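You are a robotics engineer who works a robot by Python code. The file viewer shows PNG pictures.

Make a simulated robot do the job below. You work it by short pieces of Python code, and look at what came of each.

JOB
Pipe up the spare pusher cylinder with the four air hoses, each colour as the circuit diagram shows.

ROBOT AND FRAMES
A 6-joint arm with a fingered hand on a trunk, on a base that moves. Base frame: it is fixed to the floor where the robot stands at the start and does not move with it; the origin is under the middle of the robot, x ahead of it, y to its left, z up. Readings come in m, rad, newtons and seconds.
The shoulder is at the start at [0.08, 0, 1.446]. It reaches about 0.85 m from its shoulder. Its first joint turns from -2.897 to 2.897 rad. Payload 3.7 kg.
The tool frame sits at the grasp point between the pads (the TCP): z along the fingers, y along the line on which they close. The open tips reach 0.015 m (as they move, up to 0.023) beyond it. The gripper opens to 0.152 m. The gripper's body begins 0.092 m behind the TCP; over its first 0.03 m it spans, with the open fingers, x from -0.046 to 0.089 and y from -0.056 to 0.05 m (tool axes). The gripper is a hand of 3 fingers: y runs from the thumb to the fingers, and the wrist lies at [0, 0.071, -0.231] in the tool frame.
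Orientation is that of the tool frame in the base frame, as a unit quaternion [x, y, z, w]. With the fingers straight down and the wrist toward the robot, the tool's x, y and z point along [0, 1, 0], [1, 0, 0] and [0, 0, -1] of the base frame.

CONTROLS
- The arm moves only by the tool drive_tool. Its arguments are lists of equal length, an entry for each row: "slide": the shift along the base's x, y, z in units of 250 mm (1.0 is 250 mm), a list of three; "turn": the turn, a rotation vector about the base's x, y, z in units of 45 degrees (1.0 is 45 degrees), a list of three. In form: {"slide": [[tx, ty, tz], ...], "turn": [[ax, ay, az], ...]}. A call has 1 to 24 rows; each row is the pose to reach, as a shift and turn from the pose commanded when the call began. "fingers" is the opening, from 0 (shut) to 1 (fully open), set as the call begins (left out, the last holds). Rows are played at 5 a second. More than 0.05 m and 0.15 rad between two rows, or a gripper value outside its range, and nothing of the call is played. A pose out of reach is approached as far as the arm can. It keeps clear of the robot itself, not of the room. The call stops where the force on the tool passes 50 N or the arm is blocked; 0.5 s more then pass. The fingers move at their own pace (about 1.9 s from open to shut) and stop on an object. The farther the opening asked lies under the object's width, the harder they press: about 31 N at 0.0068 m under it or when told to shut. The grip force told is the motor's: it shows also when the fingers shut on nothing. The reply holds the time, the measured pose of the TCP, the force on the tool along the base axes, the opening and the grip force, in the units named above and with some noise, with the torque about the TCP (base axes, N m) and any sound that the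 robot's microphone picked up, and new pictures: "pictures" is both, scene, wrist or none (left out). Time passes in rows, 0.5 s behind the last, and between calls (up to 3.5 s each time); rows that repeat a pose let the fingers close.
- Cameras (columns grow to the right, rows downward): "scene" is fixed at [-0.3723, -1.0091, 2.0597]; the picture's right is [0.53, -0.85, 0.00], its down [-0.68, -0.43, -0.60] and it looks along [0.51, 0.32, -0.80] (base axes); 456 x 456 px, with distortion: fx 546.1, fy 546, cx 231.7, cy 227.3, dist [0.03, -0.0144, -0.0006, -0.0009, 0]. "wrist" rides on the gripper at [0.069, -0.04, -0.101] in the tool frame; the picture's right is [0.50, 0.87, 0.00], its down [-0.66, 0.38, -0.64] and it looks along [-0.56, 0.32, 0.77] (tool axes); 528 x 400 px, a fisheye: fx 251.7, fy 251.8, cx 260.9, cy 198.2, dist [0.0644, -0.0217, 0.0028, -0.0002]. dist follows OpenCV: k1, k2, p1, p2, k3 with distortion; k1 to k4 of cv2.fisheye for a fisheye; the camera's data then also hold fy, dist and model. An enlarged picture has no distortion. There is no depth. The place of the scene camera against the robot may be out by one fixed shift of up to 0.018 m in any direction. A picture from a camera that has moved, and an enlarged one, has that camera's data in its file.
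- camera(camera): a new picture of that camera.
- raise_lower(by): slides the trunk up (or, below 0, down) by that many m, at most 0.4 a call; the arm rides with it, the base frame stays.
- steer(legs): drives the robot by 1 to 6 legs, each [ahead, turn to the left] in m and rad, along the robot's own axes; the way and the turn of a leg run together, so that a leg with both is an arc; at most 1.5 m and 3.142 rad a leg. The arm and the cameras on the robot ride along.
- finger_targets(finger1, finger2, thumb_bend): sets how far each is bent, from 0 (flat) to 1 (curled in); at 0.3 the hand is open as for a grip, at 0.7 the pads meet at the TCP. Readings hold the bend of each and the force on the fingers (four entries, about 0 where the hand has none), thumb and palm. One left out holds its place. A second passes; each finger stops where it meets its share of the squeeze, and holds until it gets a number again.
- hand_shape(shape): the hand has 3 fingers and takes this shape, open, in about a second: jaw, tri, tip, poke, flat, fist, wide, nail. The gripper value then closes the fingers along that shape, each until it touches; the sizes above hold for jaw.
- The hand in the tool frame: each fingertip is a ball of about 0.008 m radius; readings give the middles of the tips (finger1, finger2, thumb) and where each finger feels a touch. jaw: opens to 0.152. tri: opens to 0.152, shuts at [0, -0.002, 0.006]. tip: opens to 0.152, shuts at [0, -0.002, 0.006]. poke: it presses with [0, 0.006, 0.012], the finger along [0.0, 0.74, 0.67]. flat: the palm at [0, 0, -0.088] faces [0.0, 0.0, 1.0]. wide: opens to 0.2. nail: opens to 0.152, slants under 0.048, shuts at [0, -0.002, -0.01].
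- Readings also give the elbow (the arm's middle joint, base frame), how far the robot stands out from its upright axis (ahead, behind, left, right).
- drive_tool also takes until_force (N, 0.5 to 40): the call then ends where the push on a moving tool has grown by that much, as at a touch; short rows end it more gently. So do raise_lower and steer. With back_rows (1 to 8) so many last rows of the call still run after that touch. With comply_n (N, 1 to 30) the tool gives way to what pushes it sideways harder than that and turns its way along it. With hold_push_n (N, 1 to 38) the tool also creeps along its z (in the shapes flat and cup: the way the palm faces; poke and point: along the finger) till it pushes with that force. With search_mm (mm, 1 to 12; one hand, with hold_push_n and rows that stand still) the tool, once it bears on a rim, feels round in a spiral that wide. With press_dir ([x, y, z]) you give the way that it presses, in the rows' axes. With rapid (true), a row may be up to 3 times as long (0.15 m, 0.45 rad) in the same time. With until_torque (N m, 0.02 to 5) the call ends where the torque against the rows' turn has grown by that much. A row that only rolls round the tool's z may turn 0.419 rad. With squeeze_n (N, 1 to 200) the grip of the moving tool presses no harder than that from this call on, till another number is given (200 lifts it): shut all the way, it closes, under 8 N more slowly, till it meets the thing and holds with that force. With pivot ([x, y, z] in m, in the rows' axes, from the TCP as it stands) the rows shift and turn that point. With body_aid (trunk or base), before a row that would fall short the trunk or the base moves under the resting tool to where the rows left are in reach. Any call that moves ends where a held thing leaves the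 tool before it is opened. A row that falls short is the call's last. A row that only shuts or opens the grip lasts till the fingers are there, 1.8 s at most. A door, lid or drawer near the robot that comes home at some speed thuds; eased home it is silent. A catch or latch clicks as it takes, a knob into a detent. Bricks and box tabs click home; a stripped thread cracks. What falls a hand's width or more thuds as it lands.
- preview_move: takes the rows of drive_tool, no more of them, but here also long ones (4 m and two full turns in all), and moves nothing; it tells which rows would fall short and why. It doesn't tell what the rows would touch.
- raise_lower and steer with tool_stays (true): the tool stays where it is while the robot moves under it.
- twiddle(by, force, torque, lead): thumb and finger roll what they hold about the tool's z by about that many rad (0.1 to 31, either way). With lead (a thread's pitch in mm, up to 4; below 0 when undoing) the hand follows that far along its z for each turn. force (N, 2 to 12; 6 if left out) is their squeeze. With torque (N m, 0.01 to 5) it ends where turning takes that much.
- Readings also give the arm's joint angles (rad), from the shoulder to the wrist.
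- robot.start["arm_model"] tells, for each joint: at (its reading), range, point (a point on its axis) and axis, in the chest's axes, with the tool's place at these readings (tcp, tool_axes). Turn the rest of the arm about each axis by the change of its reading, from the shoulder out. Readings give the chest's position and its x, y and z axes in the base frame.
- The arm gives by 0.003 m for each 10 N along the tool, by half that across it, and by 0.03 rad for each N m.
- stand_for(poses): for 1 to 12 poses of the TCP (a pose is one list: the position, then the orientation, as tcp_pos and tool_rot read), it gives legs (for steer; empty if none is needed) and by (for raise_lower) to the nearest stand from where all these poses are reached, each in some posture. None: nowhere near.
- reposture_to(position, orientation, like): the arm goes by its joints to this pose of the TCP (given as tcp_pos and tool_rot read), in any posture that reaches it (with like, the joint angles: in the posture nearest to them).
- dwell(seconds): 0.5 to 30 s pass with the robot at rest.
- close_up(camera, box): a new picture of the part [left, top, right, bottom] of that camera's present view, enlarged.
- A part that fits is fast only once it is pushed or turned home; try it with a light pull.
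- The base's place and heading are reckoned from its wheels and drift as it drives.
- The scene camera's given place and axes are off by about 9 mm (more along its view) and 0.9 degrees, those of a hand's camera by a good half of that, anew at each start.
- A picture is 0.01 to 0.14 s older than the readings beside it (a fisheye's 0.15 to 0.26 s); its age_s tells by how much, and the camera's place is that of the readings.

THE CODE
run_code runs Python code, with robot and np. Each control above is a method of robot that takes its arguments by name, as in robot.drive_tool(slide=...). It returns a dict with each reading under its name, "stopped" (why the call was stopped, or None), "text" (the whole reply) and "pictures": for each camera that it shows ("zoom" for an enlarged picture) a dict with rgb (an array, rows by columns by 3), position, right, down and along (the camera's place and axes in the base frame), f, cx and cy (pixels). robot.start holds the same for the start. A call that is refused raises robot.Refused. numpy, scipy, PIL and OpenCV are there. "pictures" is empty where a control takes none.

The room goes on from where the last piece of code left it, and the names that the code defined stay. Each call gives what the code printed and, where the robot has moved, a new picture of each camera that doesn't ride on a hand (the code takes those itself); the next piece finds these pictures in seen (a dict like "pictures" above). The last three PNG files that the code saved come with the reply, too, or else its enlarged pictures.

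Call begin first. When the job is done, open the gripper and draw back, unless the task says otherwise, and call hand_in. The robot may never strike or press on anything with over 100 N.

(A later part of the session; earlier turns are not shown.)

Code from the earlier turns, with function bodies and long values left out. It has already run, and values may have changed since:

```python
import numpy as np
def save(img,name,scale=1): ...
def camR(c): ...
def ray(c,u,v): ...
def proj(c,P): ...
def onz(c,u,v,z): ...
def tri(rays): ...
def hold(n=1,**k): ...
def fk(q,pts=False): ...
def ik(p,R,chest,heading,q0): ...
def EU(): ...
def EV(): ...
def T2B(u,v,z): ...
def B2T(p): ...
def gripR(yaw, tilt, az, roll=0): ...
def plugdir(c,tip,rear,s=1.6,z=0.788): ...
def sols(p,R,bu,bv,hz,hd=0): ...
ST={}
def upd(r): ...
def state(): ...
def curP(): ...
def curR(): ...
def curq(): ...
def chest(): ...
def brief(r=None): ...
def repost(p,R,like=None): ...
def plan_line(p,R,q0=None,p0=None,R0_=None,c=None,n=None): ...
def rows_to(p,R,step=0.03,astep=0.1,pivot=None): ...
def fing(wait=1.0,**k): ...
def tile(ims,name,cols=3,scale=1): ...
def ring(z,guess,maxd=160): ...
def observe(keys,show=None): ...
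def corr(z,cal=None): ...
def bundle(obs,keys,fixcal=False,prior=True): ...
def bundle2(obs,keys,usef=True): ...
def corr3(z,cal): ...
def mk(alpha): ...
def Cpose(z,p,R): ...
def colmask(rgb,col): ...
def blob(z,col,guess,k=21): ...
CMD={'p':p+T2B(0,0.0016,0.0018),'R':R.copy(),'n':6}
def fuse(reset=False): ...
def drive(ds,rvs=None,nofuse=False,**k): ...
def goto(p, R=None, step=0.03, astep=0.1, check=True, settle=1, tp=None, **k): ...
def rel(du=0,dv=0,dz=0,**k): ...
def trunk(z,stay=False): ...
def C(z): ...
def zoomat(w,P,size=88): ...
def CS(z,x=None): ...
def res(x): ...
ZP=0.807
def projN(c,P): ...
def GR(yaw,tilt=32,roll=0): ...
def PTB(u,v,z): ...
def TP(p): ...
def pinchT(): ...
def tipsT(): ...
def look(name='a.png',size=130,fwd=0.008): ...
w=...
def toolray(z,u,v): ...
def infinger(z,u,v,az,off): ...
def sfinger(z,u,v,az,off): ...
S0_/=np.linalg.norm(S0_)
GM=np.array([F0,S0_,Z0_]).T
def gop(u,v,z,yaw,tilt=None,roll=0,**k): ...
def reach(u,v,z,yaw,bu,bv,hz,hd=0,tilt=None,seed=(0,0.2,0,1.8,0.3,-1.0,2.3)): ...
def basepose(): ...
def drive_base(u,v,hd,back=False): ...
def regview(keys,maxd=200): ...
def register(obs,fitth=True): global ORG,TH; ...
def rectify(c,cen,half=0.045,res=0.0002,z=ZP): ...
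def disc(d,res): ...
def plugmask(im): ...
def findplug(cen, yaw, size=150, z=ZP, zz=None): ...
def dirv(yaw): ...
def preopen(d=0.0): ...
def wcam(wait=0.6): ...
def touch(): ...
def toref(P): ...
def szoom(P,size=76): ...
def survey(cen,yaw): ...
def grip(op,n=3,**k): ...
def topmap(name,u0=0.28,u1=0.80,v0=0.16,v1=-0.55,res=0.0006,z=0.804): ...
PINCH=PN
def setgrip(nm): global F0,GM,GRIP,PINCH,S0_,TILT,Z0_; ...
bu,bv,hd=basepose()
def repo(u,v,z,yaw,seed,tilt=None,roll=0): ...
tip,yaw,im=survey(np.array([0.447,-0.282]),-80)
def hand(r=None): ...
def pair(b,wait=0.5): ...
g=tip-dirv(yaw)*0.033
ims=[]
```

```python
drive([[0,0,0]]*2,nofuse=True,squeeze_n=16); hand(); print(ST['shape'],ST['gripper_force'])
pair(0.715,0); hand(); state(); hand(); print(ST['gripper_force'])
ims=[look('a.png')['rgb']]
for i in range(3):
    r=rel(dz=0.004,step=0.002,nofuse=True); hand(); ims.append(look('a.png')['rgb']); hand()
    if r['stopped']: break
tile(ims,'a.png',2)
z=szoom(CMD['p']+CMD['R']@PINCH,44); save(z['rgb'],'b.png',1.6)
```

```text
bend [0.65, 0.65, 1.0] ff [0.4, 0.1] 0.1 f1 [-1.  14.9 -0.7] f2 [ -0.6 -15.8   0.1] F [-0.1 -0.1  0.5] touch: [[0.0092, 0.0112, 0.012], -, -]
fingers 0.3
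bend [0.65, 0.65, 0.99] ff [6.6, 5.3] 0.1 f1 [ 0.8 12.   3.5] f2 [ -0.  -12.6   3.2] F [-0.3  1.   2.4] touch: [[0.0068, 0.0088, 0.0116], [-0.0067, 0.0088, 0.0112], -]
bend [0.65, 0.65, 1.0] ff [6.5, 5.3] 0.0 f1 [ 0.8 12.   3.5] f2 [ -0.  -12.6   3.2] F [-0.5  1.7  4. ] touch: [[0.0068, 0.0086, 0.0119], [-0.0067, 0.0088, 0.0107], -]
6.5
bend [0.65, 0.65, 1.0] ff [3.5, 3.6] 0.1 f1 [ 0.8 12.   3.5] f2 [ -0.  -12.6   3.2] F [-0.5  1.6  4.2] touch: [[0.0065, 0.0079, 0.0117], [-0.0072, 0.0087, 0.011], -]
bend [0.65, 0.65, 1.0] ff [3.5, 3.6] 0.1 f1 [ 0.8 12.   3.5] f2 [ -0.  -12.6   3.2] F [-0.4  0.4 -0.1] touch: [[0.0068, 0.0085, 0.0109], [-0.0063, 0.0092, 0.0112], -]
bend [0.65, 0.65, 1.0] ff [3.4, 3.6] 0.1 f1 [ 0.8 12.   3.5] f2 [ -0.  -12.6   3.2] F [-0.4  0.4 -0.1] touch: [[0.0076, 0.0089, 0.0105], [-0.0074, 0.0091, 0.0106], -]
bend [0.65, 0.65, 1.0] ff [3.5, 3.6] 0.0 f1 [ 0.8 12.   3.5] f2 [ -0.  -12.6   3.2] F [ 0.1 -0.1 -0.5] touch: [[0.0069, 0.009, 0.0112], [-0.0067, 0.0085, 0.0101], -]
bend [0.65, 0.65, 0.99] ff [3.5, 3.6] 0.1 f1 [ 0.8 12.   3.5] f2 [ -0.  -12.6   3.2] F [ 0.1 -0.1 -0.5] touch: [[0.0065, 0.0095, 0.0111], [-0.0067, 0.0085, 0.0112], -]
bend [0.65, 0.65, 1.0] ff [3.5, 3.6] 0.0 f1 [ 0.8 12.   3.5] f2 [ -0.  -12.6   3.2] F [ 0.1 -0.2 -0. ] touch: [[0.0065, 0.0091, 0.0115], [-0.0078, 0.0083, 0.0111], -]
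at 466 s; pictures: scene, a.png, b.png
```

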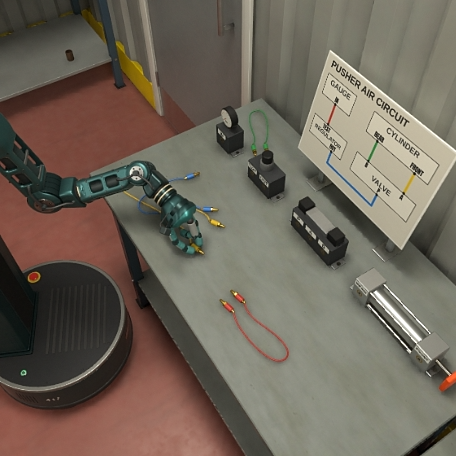

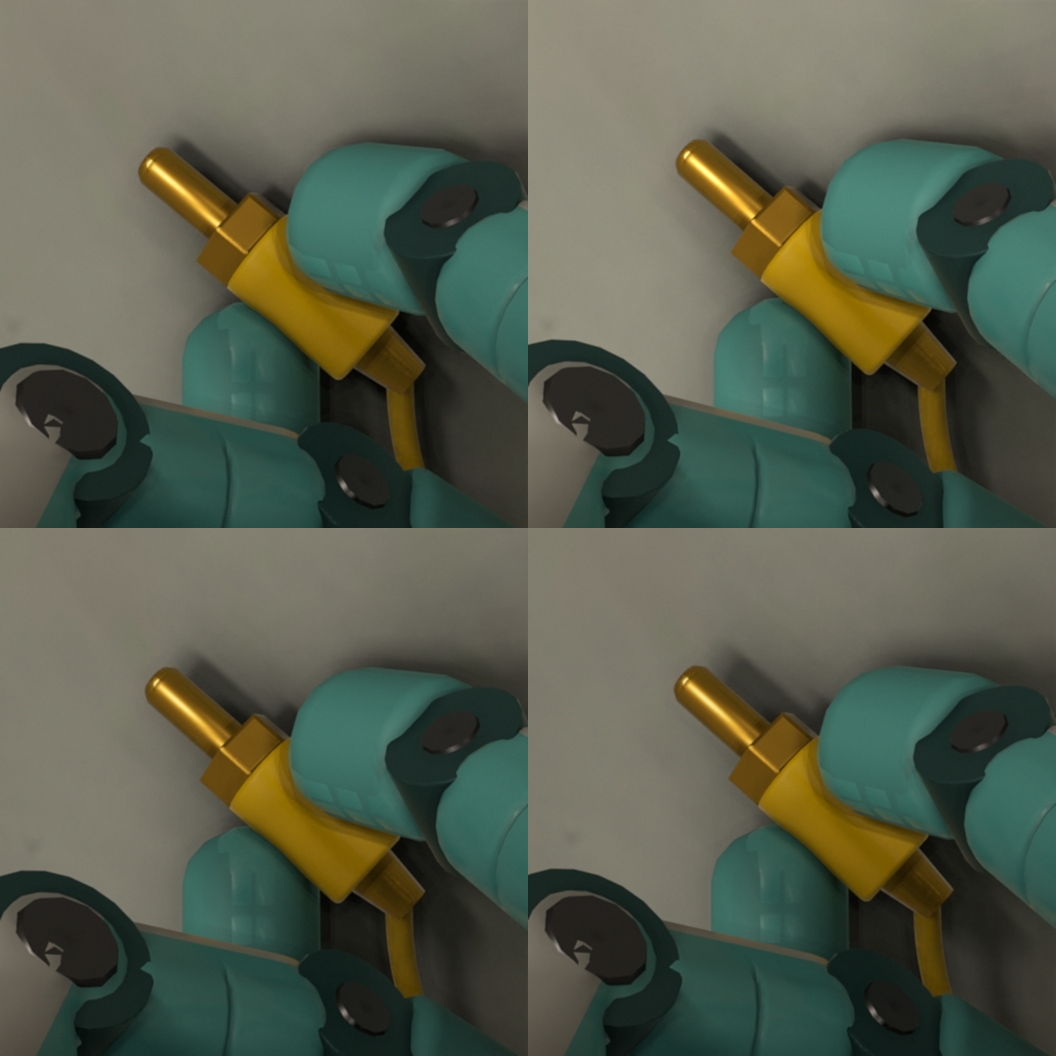

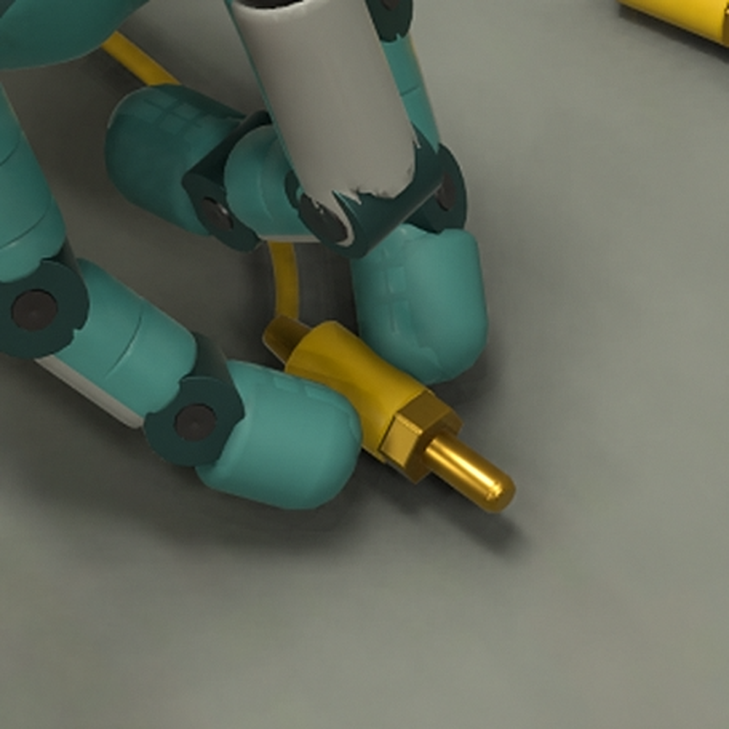

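```python
rel(dz=0.015,step=0.005)
ims=[look('a.png')['rgb']]; hand()
upd(robot.dwell(seconds=15)); ims.append(look('a.png')['rgb']); hand()
for sq in (30,50):
    drive([[0,0,0]]*1,nofuse=True,squeeze_n=sq); hand()
    pair(0.73 if sq==30 else 0.76,0); hand(); state(); hand(); print(ST['gripper_force'])
    ims.append(look('a.png')['rgb']); hand()
    if max(ST['finger forces'])<0.5: break
tile(ims,'a.png',2)
```

```text
bend [0.65, 0.65, 1.0] ff [3.4, 3.5] 0.0 f1 [ 0.8 12.   3.5] f2 [ -0.  -12.6   3.2] F [-0.3  0.1 -0. ] touch: [[0.0069, 0.0075, 0.0109], [-0.0071, 0.0093, 0.0107], -]
bend [0.65, 0.65, 1.0] ff [3.5, 3.6] 0.0 f1 [ 0.8 12.   3.5] f2 [ -0.  -12.6   3.2] F [ 0.1  0.  -0.2] touch: [[0.0072, 0.0083, 0.0107], [-0.0068, 0.0096, 0.0111], -]
bend [0.65, 0.65, 1.0] ff [3.3, 3.4] 0.1 f1 [ 0.8 12.   3.5] f2 [ -0.4 -13.2   4.8] F [ 0.1  0.3 -0.4] touch: [[0.0074, 0.0092, 0.0109], [-0.007, 0.0088, 0.0111], -]
bend [0.66, 0.66, 1.0] ff [6.9, 7.2] 0.0 f1 [ 1.1 11.9  2.1] f2 [  1.4 -13.1   3.1] F [ 0.1 -0.  -0. ] touch: [[0.0066, 0.0084, 0.0096], [-0.0074, 0.0081, 0.0099], -]
bend [0.66, 0.66, 1.0] ff [7.0, 7.2] 0.0 f1 [ 1.1 11.9  2.1] f2 [  1.4 -13.1   3.1] F [ 0.4  0.  -0.3] touch: [[0.007, 0.008, 0.0098], [-0.0068, 0.0085, 0.0103], -]
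6.7
bend [0.66, 0.66, 1.0] ff [6.8, 7.2] 0.1 f1 [ 1.1 11.9  2.1] f2 [  1.4 -13.1   3.1] F [ 0.2 -0.1 -0.3] touch: [[0.0073, 0.008, 0.0102], [-0.0068, 0.0084, 0.0099], -]
bend [0.66, 0.66, 1.0] ff [6.9, 7.2] 0.1 f1 [ 1.1 11.9  2.1] f2 [  1.4 -13.1   3.1] F [0.1 0.1 0.1] touch: [[0.0063, 0.0088, 0.01], [-0.0068, 0.0074, 0.0098], -]
bend [0.67, 0.66, 1.0] ff [9.6, 10.1] 0.1 f1 [ 1.  12.5  0.9] f2 [  1.4 -12.    2. ] F [-0.   0.3 -0.1] touch: [[0.0066, 0.0076, 0.0085], [-0.0073, 0.0083, 0.0094], -]
bend [0.67, 0.66, 1.0] ff [9.6, 10.2] 0.0 f1 [ 1.  12.5  0.9] f2 [  1.4 -12.    2. ] F [-0.1 -0.1 -0.1] touch: [[0.0072, 0.0085, 0.0084], [-0.0076, 0.0085, 0.0086], -]
10.2
bend [0.67, 0.66, 1.0] ff [9.6, 10.0] 0.0 f1 [ 1.  12.5  0.9] f2 [  1.4 -12.    2. ] F [0.  0.  0.1] touch: [[0.0069, 0.0081, 0.0089], [-0.0073, 0.0077, 0.0089], -]
at 489 s; pictures: scene, a.png
```

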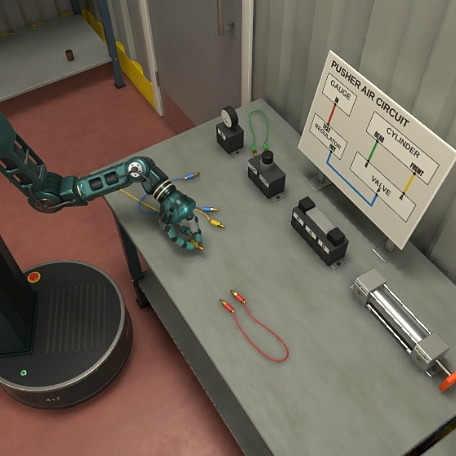

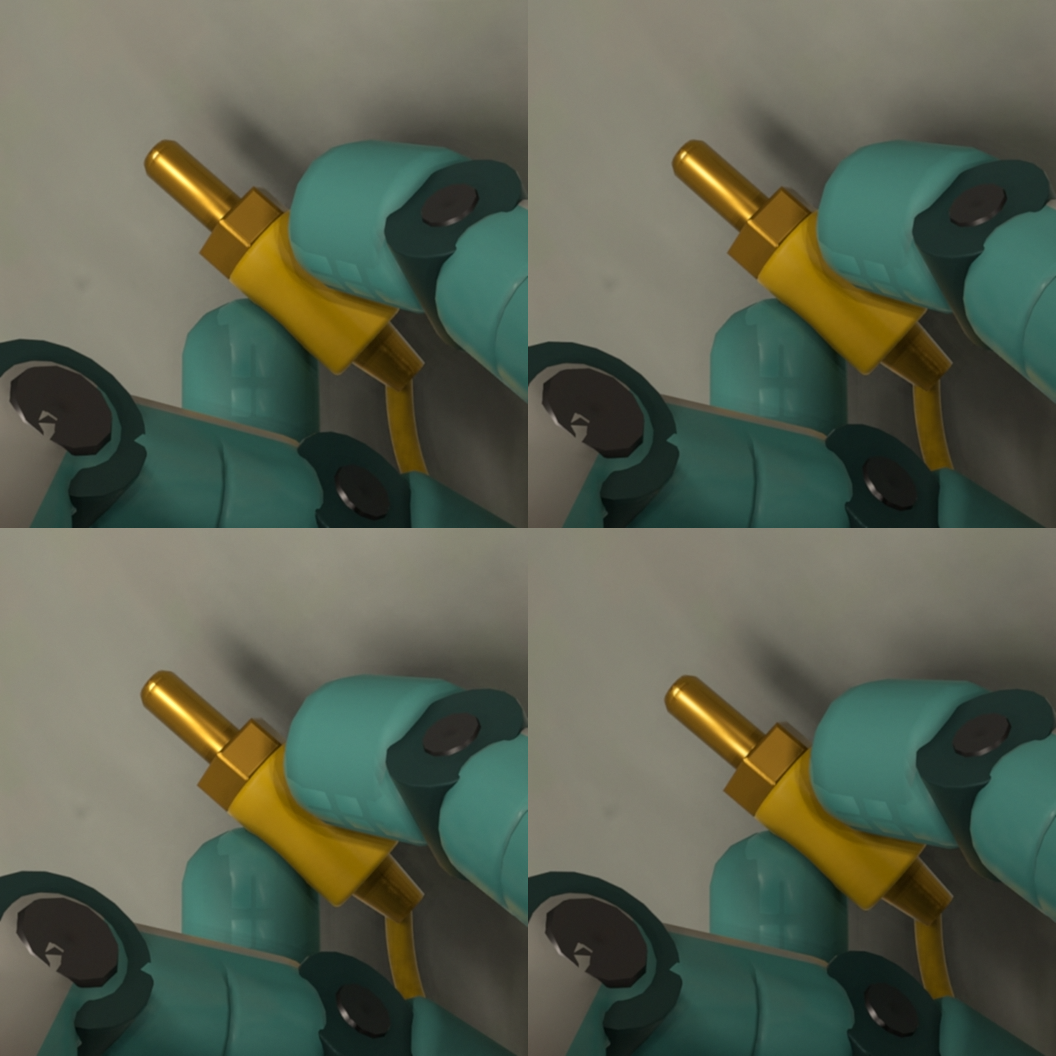

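```python
def place(u,v,yaw,zhi=None):
    if zhi: gop(u,v,zhi,yaw,step=0.012,astep=0.06)
    gop(u,v,0.818,yaw,step=0.008); r=gop(u,v,0.8105,yaw,step=0.001,until_force=2.5)
    drive([[0,0,0]],nofuse=True,squeeze_n=16)
    pair(0.635,0.3); rel(dz=0.002,nofuse=True); pair(0.61,0.3); rel(dz=0.035,step=0.008); hand()
place(0.435,-0.285,-80)
bu,bv,hd=basepose()
print(reach(0.555,-0.178,0.81,-35,bu,bv,1.27,hd,seed=curq()))
gop(0.5,-0.2,0.86,-50)
tip,yaw,im=survey(np.array([0.56,-0.181]),-37); brief()
w=wcam(); im2,_=rectify(C(zoomat(w,PTB(0.55,-0.19,ZP),260)),(0.55,-0.19),0.07,0.0003)
tile([w['rgb'],im,im2],'a.png',3,1.1)
```

```text
Traceback (most recent call last):
  File "code55", line 7, in <module>
    place(0.435,-0.285,-80)
    ~~~~~^^^^^^^^^^^^^^^^^^
  File "code55", line 6, in place
    pair(0.635,0.3); rel(dz=0.002,nofuse=True); pair(0.61,0.3); rel(dz=0.035,step=0.008); hand()
    ~~~~^^^^^^^^^^^
  File "code50", line 5, in pair
    def pair(b,wait=0.5): return fing(finger1=b,finger2=b,wait=wait)
                                 ~~~~^^^^^^^^^^^^^^^^^^^^^^^^^^^^^^^
  File "code12", line 4, in fing
    if wait: r=upd(robot.dwell(seconds=wait))
                   ~~~~~~~~~~~^^^^^^^^^^^^^^
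Refused: 0.3 is not a number from 0.5 to 30
at 493 s; pictures: scene
```

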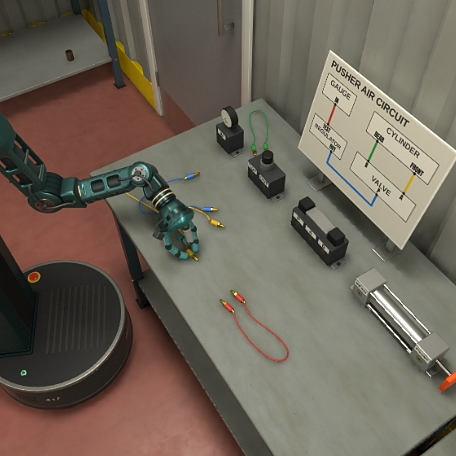

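```python
def place(u,v,yaw,zhi=None,dz=0.0):
    if zhi: gop(u,v,zhi,yaw,step=0.012,astep=0.06)
    gop(u,v,0.818+dz,yaw,step=0.008); r=gop(u,v,0.8105+dz,yaw,step=0.001,until_force=2.5)
    drive([[0,0,0]],nofuse=True,squeeze_n=16)
    pair(0.635,0.5); rel(dz=0.002,nofuse=True); pair(0.61,0.5); rel(dz=0.035,step=0.008); hand()
state(); hand(); rel(dz=0.002,nofuse=True); pair(0.61,0.5); rel(dz=0.035,step=0.008); hand()
bu,bv,hd=basepose()
print(reach(0.555,-0.178,0.81,-35,bu,bv,1.27,hd,seed=curq()))
gop(0.5,-0.2,0.86,-50)
tip,yaw,im=survey(np.array([0.56,-0.181]),-37); brief()
w=wcam(); im2,_=rectify(C(zoomat(w,PTB(0.55,-0.19,ZP),260)),(0.55,-0.19),0.07,0.0003)
tile([w['rgb'],im,im2],'a.png',3,1.1)
```

```text
bend [0.64, 0.63, 0.99] ff [0.0, 2.6] 0.0 f1 [-0.6 15.6  0.8] f2 [ -1.6 -17.6   2. ] F [-0.5 -0.1  1.9] touch: [-, [-0.0137, 0.014, 0.0172], -]
bend [0.61, 0.61, 0.99] ff [0.0, 0.0] 0.0 f1 [-5.1 22.1 -0.2] f2 [ -4.3 -22.2  -0.2] F [-0.1  0.1 -0. ] None
(array([-0.08,  0.16,  0.  ,  1.72, -0.35, -0.69, -2.78]), np.float64(0.0), np.float64(0.939))
plug tip [ 0.5802 -0.1985] yaw -37.7 n 31 w 0.0152
t 501.6 tcpT [ 0.5471 -0.1801  0.856 ] F [-0.09, -0.04, 0.12] q [-0.099, 0.119, 0.0, 1.908, -0.38, -0.859, -2.777] stop None chestz 1.2714
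at 502 s; pictures: scene, a.png
```

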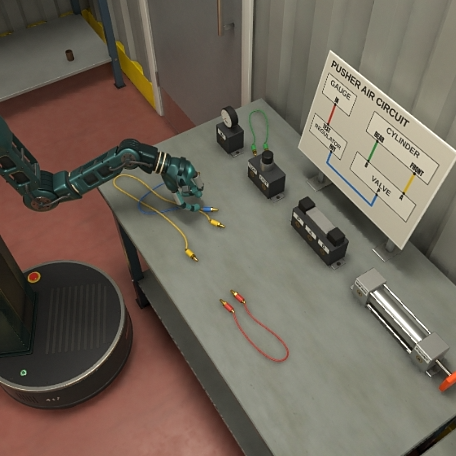

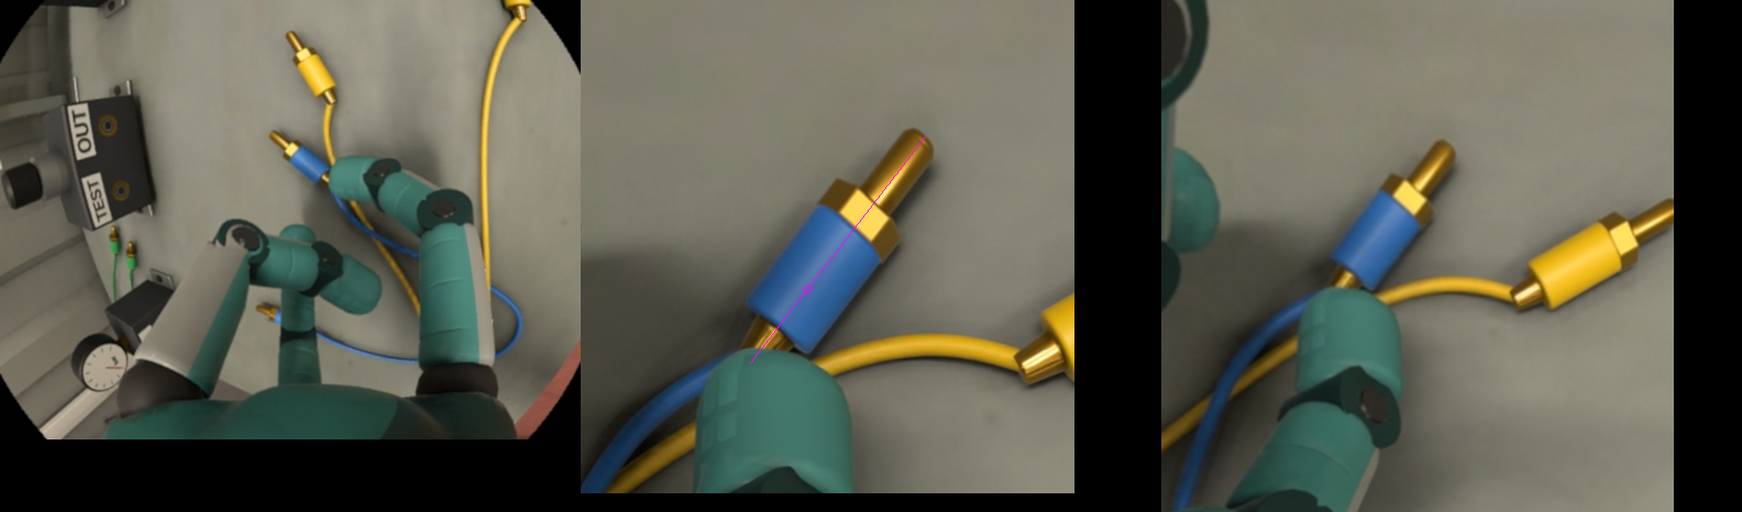

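```python
def touchdown(zmin=0.8075):
    while pinchT()[2]>zmin:
        rel(dz=-0.0008,nofuse=True); state()
        ff=ST['finger forces']
        if max(ff[0],ff[1])>0.7: break
    hand(); print('down at',pinchT())
def close():
    drive([[0,0,0]],nofuse=True,squeeze_n=16); pair(0.665,0.5); hand(); pair(0.715,0.5); hand()
    r=rel(dz=0.008,step=0.002,nofuse=True); state(); hand()
    return min(ST['finger forces'][:2])>1.5
def firm():
    drive([[0,0,0]],nofuse=True,squeeze_n=30); pair(0.73,0); drive([[0,0,0]],nofuse=True,squeeze_n=50); pair(0.76,0.5); hand()
g=tip-dirv(yaw)*0.010
gop(g[0],g[1],0.826,yaw); pair(0.625); gop(g[0],g[1],0.8115,yaw,step=0.002,until_force=2.5); hand()
g=tip-dirv(yaw)*0.029
gop(g[0],g[1],0.8108,yaw,step=0.002,until_force=3.0); state(); hand()
look('a.png',200)
```

```text
STOPPED stopped in row 9: the force on the tool changed by as much as was asked; the commanded pose now lies on the row's line, as far along as the tool got
bend [0.62, 0.62, 1.0] ff [0.7, 0.7] 0.1 f1 [-4.4 19.9 -0.5] f2 [ -3.3 -21.2  -0.4] F [-0.  -0.1 -0.1] touch: [[0.0161, 0.0151, 0.0167], [-0.0172, 0.0157, 0.0158], -]
STOPPED stopped in row 5: the held thing left the tool; the commanded pose is now the measured one
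bend [0.62, 0.61, 1.0] ff [2.6, 0.0] 0.0 f1 [-4.  20.4  1.5] f2 [ -3.4 -20.7   0.3] F [-0.4  0.5  2.9] touch: [[0.0177, 0.0148, 0.0158], -, -]
at 510 s; pictures: scene, a.png
```

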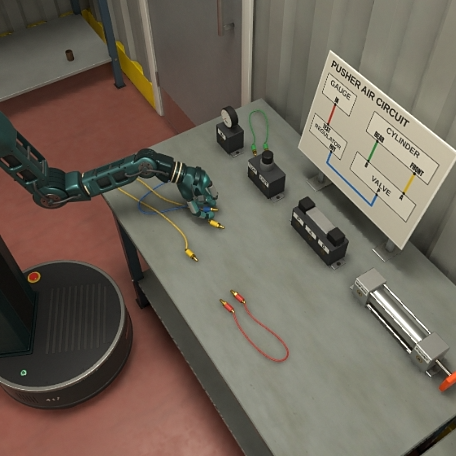

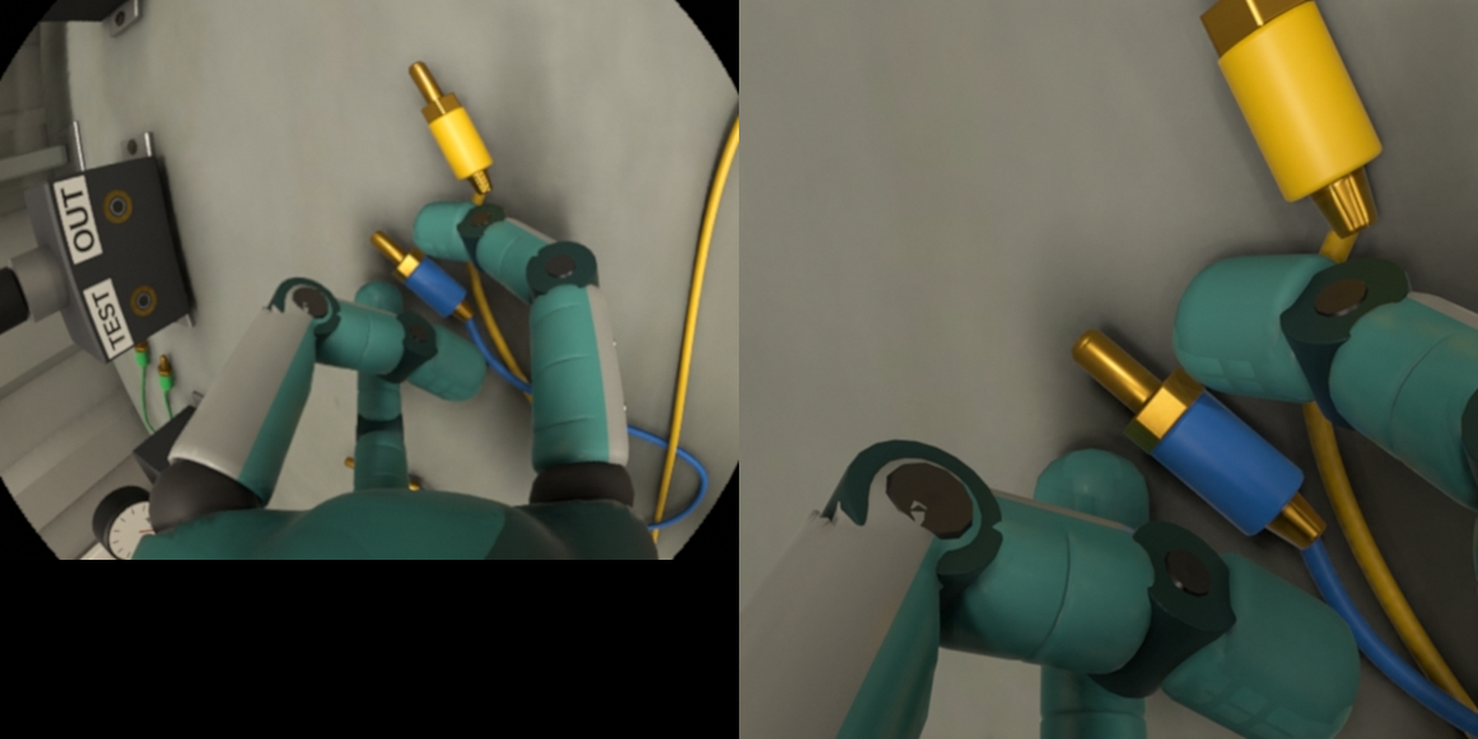

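```python
print(pinchT())
rel(dz=0.0015,nofuse=True); z0=pinchT()[2]; state(); hand()
g=tip-dirv(yaw)*0.028
gop(g[0],g[1],z0,yaw,step=0.002); state(); hand()
pair(0.638); touchdown(); ims=[look('a.png',200)['rgb']]
ok=close(); print(ok); ims.append(look('a.png',200)['rgb']); tile(ims,'a.png',2,1.3)
```

```text
[ 0.5675 -0.1868  0.8118]
bend [0.62, 0.62, 0.99] ff [0.0, 0.0] 0.2 f1 [-3.1 19.4  0.3] f2 [ -4.3 -20.1   0.7] F [ 0.  -0.1  0.1] None
bend [0.62, 0.62, 0.99] ff [0.1, 0.0] 0.1 f1 [-3.1 19.4  0.3] f2 [ -4.3 -20.1   0.7] F [ 0.  -0.1  0. ] None
bend [0.63, 0.63, 0.99] ff [1.1, 1.0] 0.0 f1 [-3.3 19.2  0.2] f2 [ -3.  -19.2  -0.2] F [-0.3  0.2  1.9] touch: [[0.0151, 0.0142, 0.0157], [-0.0146, 0.0145, 0.016], -]
down at [ 0.5576 -0.1817  0.8108]
bend [0.69, 0.64, 1.0] ff [1.3, 1.5] 0.0 f1 [ 2.4 11.1 -1.3] f2 [ -2.4 -17.2   0.5] F [-0.4 -0.2 -0. ] touch: [[0.0041, 0.0082, 0.0066], [-0.0096, 0.0083, 0.0075], -]
bend [0.69, 0.64, 1.0] ff [5.5, 8.6] 0.0 f1 [2.5 8.1 2. ] f2 [ -3.  -16.7   2. ] F [-0.9 -0.7  2.9] touch: [[0.0035, 0.0067, 0.0089], [-0.0113, 0.0102, 0.0125], -]
bend [0.7, 0.62, 1.0] ff [4.0, 3.8] 0.0 f1 [4.1 6.4 0.7] f2 [ -3.2 -18.8   3. ] F [-0.1  0.6  0.2] touch: [[0.0009, 0.0071, 0.008], [-0.0137, 0.0102, 0.011], -]
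True
at 525 s; pictures: scene, a.png
```

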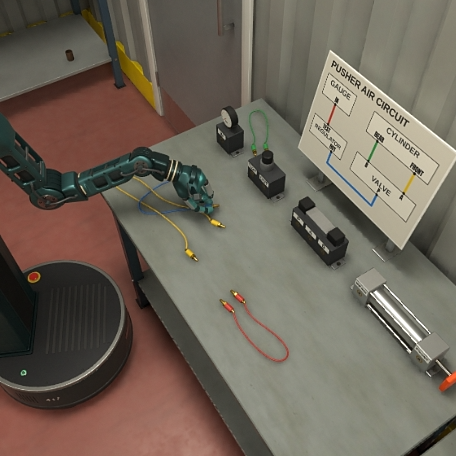

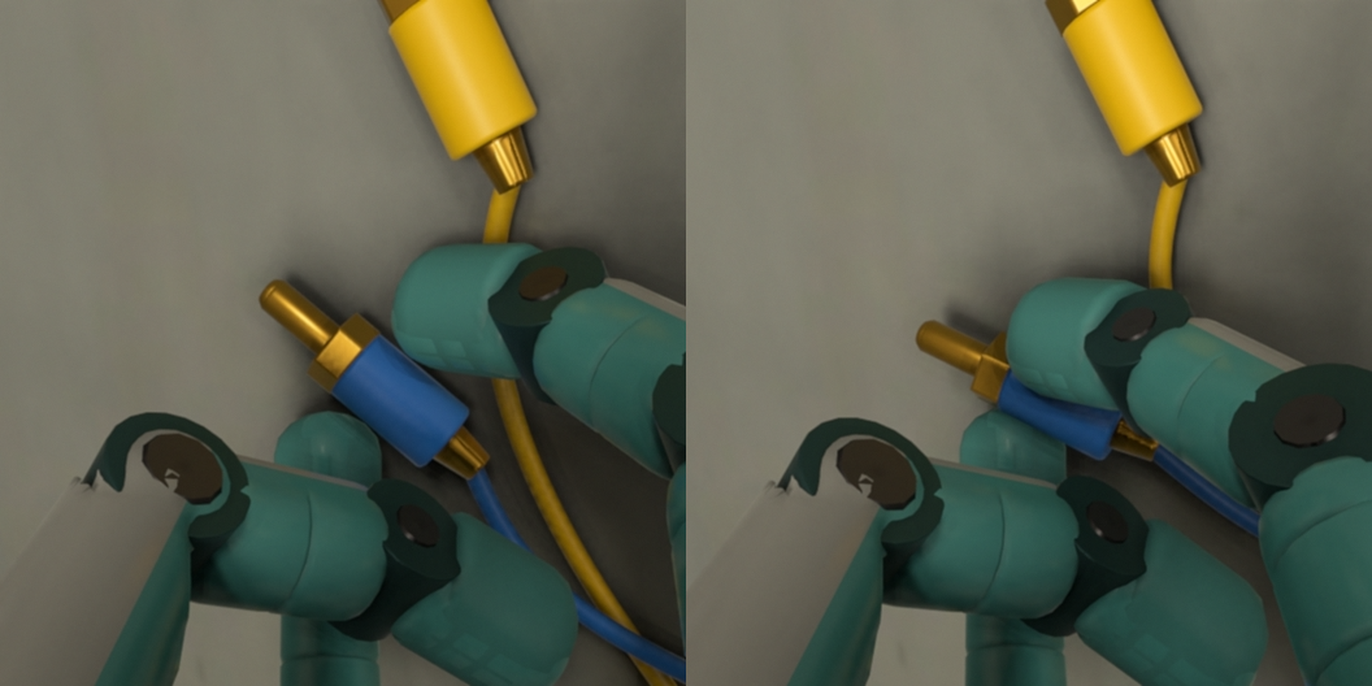

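```python
rel(dz=0.025,step=0.006); hand()
gop(0.492,-0.25,0.845,-78,step=0.008,astep=0.05); hand()
place(0.492,-0.25,-78)
gop(0.5,-0.2,0.93,-60); gop(0.56,0.10,0.98,-30); state()
topmap('a.png',0.30,0.75,0.16,-0.42,0.0005)
```

```text
bend [0.7, 0.62, 1.0] ff [4.0, 3.8] 0.1 f1 [4.1 6.4 0.7] f2 [ -3.2 -18.8   3. ] F [-0.1 -0.  -0.3] touch: [[0.002, 0.0072, 0.0082], [-0.0126, 0.0103, 0.0116], -]
bend [0.7, 0.62, 1.0] ff [3.9, 3.8] 0.0 f1 [4.1 6.4 0.7] f2 [ -3.2 -18.8   3. ] F [-0.1 -0.  -0.3] touch: [[0.0009, 0.007, 0.0076], [-0.0132, 0.0103, 0.0102], -]
STOPPED stopped in row 8: the force on the tool changed by as much as was asked; the commanded pose now lies on the row's line, as far along as the tool got
bend [0.61, 0.61, 1.0] ff [0.0, 0.1] 0.0 f1 [-4.4 22.6 -0.3] f2 [ -4.1 -22.9  -0.6] F [-0.1 -0.   0.1] None
at 543 s; pictures: scene, a.png
```

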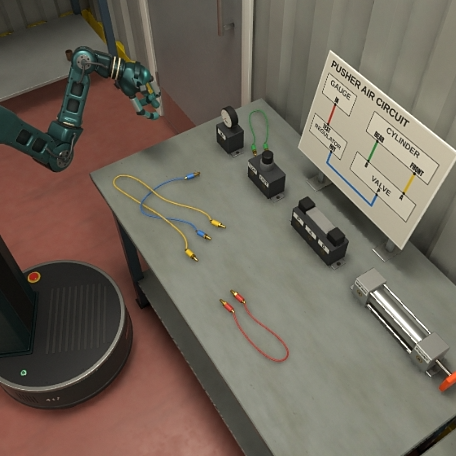

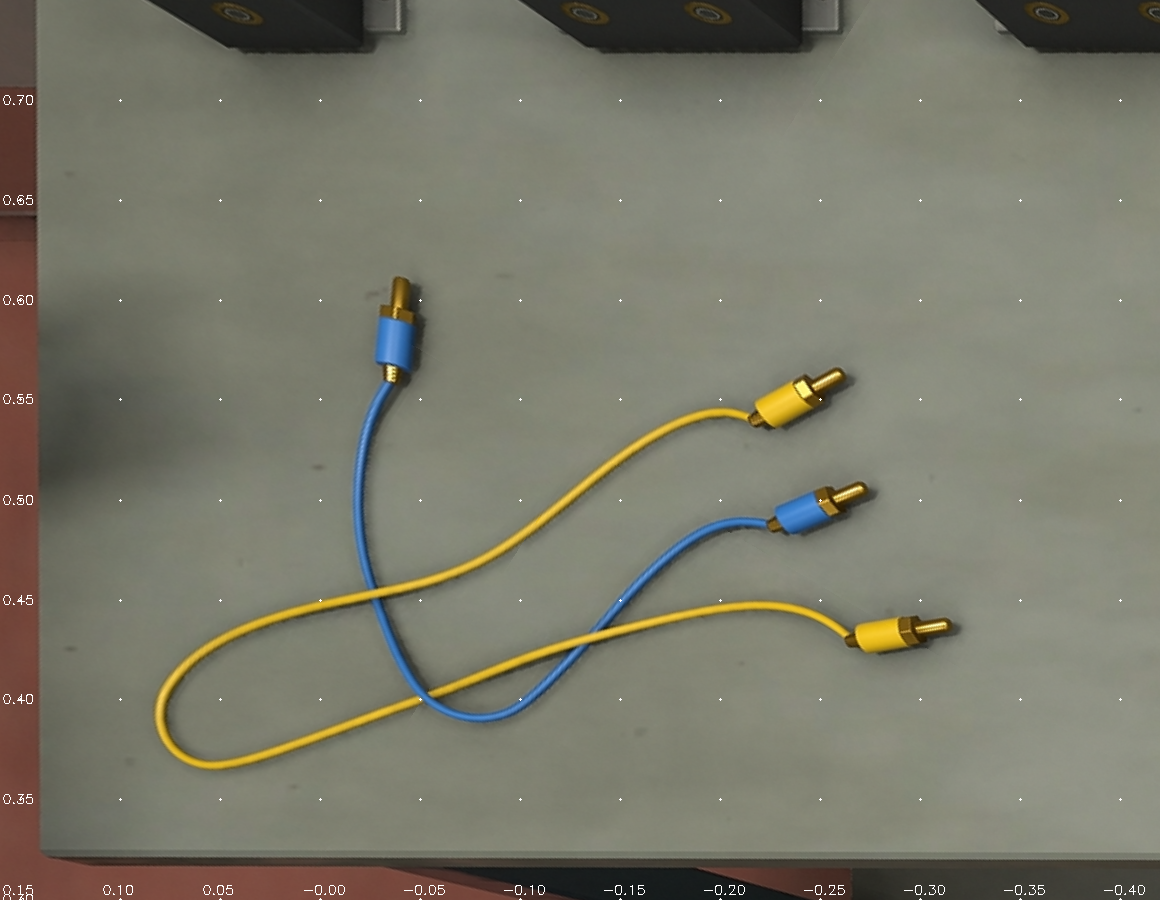

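```python
def pick(cen,yaw,at=0.034,name='a.png',back=0.0008):
    pair(0.61)
    tip,yaw,im=survey(np.array(cen),yaw)
    if np.linalg.norm(tip-dirv(yaw)*0.026-np.array(cen))>0.008 or abs(yaw-curyaw())>8:
        tip,yaw,im=survey(tip-dirv(yaw)*0.026,yaw)
    g=tip-dirv(yaw)*at
    gop(g[0],g[1],0.826,yaw); gop(g[0],g[1],0.814,yaw,step=0.002,until_force=2.5); pair(0.638); touchdown()
    rel(dz=back,nofuse=True); state(); hand()
    a=look(name,160)['rgb']; ok=close(); b=look(name,160)['rgb']; tile([im,a,b],name,3); print('held',ok)
    return ok,yaw
def curyaw():
    s=B2T(CMD['R']@S0_); return np.degrees(np.arctan2(s[0],-s[1]))
gop(0.53,-0.2,0.9,-60)
ok,yaw=pick((0.551,-0.239),-60)
```

```text
plug tip [ 0.5638 -0.266 ] yaw -61.8 n 31 w 0.0162
bend [0.63, 0.63, 1.0] ff [1.6, 1.5] 0.1 f1 [-1.6 18.   0.7] f2 [ -2.8 -18.6   0.2] F [-0.6  0.1  2.7] touch: [[0.0147, 0.0139, 0.0157], [-0.0147, 0.0151, 0.0176], -]
down at [ 0.5477 -0.2362  0.8108]
bend [0.64, 0.65, 1.0] ff [0.4, 0.1] 0.1 f1 [-2.  17.3  0. ] f2 [ -0.5 -14.5   1.1] F [0.  0.1 1. ] touch: [[0.0135, 0.0142, 0.016], -, -]
bend [0.66, 0.65, 1.0] ff [0.7, 0.5] 0.1 f1 [ 0.4 13.4  1.3] f2 [ -1.4 -15.6   0.9] F [-0.3  0.3 -0. ] touch: [[0.0075, 0.0092, 0.0089], [-0.0069, 0.0093, 0.0095], -]
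bend [0.67, 0.65, 1.0] ff [5.3, 6.9] 0.0 f1 [ 1.3 11.1  2.4] f2 [  0.2 -14.6   3.3] F [0.2 0.8 3. ] touch: [[0.0057, 0.0085, 0.0097], [-0.0085, 0.0088, 0.0111], -]
bend [0.67, 0.65, 1.0] ff [4.4, 4.8] 0.0 f1 [ 1.3 11.1  2.4] f2 [  0.2 -14.6   3.3] F [-0.   0.3 -0.4] touch: [[0.0058, 0.0084, 0.0096], [-0.0082, 0.0075, 0.0105], -]
held True
at 566 s; pictures: scene, a.png
```

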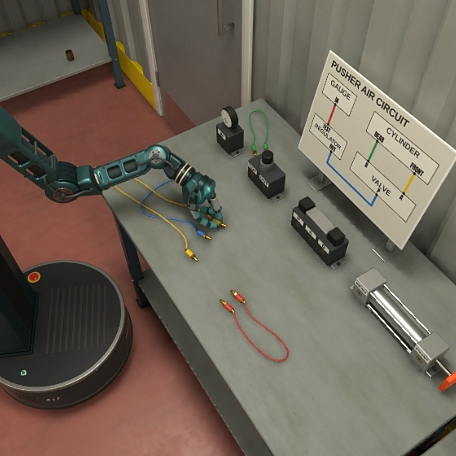

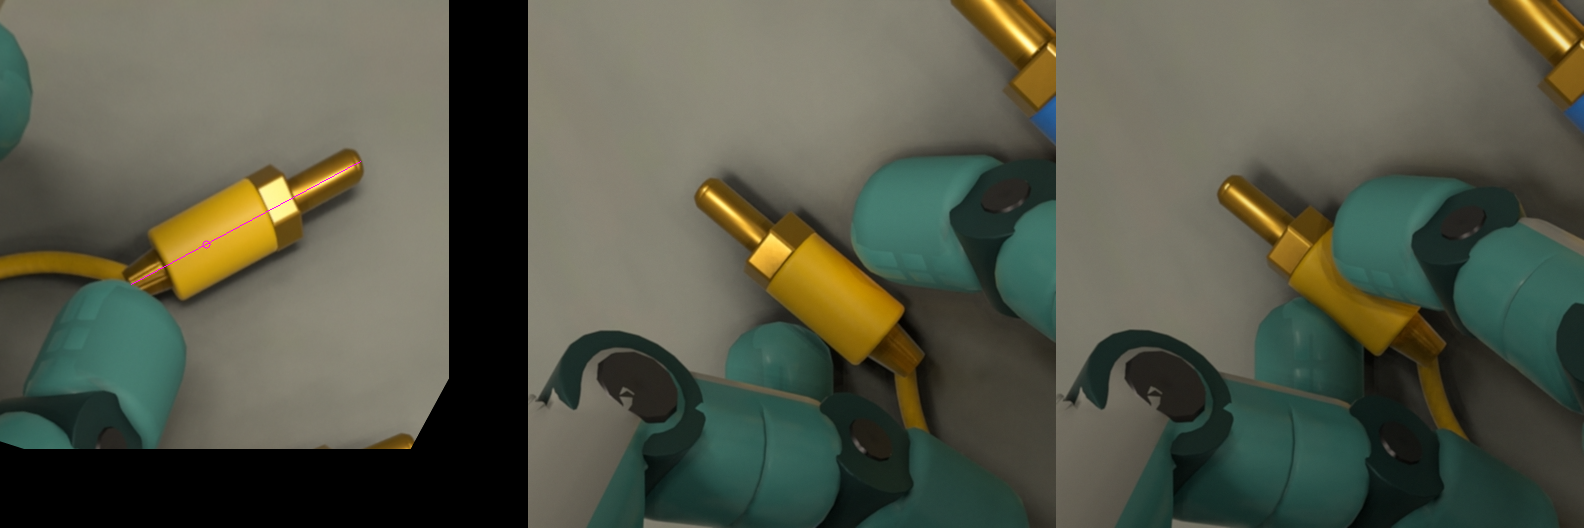

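```python
rel(dz=0.02,step=0.008)
place(0.65,-0.125,-42,zhi=0.84)
gop(0.55,-0.2,0.88,-60); gop(0.44,-0.26,0.87,-80)
ok,yaw=pick((0.433,-0.29),-82)
if ok:
    rel(dz=0.05,step=0.01)
    place(0.555,-0.285,-65,zhi=0.87)
    gop(0.5,-0.2,0.93,-60); gop(0.56,0.10,0.98,-30); state()
    topmap('b.png',0.30,0.75,0.16,-0.42,0.0005)
```

```text
STOPPED stopped in row 8: the force on the tool changed by as much as was asked; the commanded pose now lies on the row's line, as far along as the tool got
bend [0.61, 0.61, 1.0] ff [0.0, 0.1] 0.0 f1 [-4.6 21.6  1.2] f2 [ -5.2 -21.9   1.1] F [ 0.2 -0.2  0.5] None
plug tip [ 0.4388 -0.3175] yaw -80.4 n 31 w 0.0161
bend [0.63, 0.63, 1.0] ff [1.1, 0.8] 0.0 f1 [-3.4 18.9  0.3] f2 [ -3.9 -19.4   0. ] F [0.2 0.1 1.6] touch: [[0.0152, 0.0145, 0.0167], [-0.016, 0.0147, 0.0157], -]
down at [ 0.4332 -0.284   0.8118]
STOPPED stopped in row 2: the held thing left the tool; the commanded pose is now the measured one
bend [0.63, 0.63, 1.0] ff [0.0, 0.9] 0.0 f1 [-3.3 19.2  0.5] f2 [ -3.3 -18.1   0.3] F [-0.1  0.3  0.9] touch: [-, [-0.0153, 0.0145, 0.0162], -]
bend [0.65, 0.66, 1.0] ff [1.8, 1.3] 0.0 f1 [-0.5 14.1  1.7] f2 [  1.4 -12.6   0.6] F [-0.5 -0.3  0.5] touch: [[0.0081, 0.0088, 0.0094], [-0.0059, 0.0093, 0.009], -]
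bend [0.65, 0.66, 1.0] ff [4.8, 4.8] 0.0 f1 [-0.3 13.2  3. ] f2 [  0.9 -12.1   1.9] F [-0.2  1.   2.2] touch: [[0.0064, 0.0078, 0.0094], [-0.0063, 0.0083, 0.0098], -]
bend [0.65, 0.66, 1.0] ff [3.5, 3.6] 0.0 f1 [-0.3 13.2  3. ] f2 [  0.1 -13.3   2.7] F [ 0.1 -0.5  0.1] touch: [[0.0072, 0.0076, 0.0117], [-0.006, 0.008, 0.0102], -]
held True
STOPPED stopped in row 8: the force on the tool changed by as much as was asked; the commanded pose now lies on the row's line, as far along as the tool got
bend [0.61, 0.61, 1.0] ff [0.0, 0.1] 0.1 f1 [-4.1 22.1  0. ] f2 [ -4.7 -21.9   0.3] F [-0.  -0.2 -0.2] None
at 621 s; pictures: scene, a.png, b.png
```

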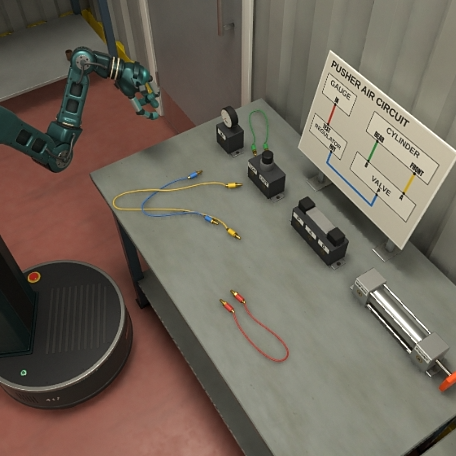

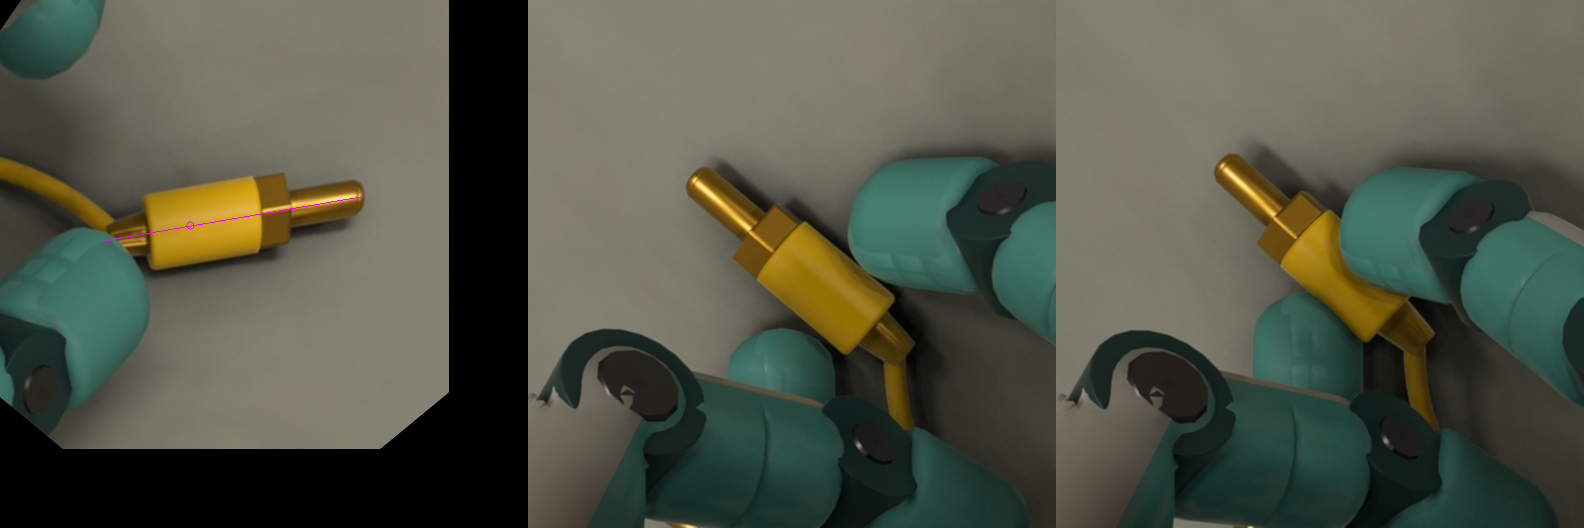

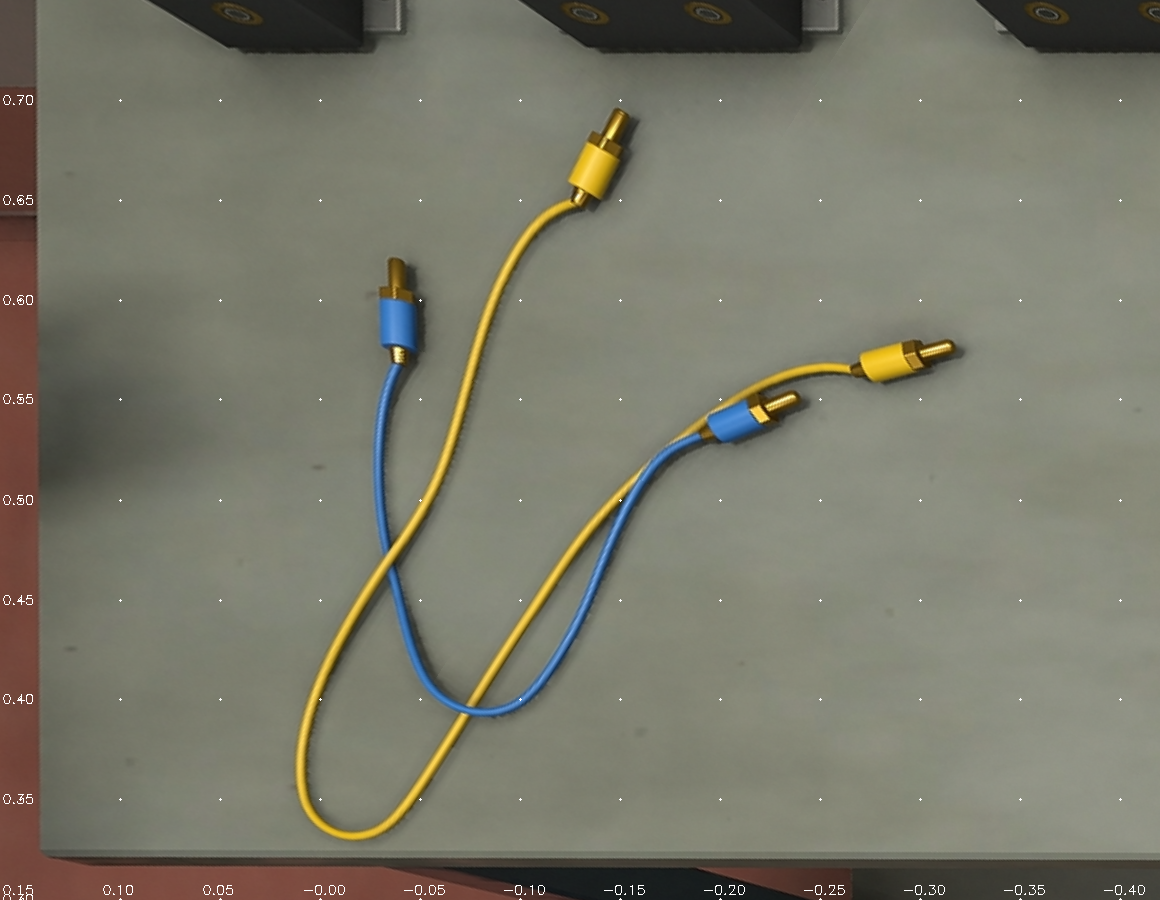

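```python
gop(0.52,-0.15,0.9,-55)
tip,yaw,im=survey(np.array([0.543,-0.215]),-66); brief()
w=wcam(); im2,_=rectify(C(zoomat(w,PTB(0.54,-0.2,ZP),260)),(0.54,-0.2),0.07,0.0003)
tile([w['rgb'],im,im2],'a.png',3,1.1)
```

```text
plug tip [ 0.5681 -0.2594] yaw -66.5 n 10 w 0.0058
t 625.3 tcpT [ 0.5399 -0.2061  0.8533] F [-0.09, 0.35, 0.08] q [-0.229, 0.262, 0.0, 1.7, -0.962, -1.173, -2.204] stop None chestz 1.2706
at 626 s; pictures: scene, a.png
```

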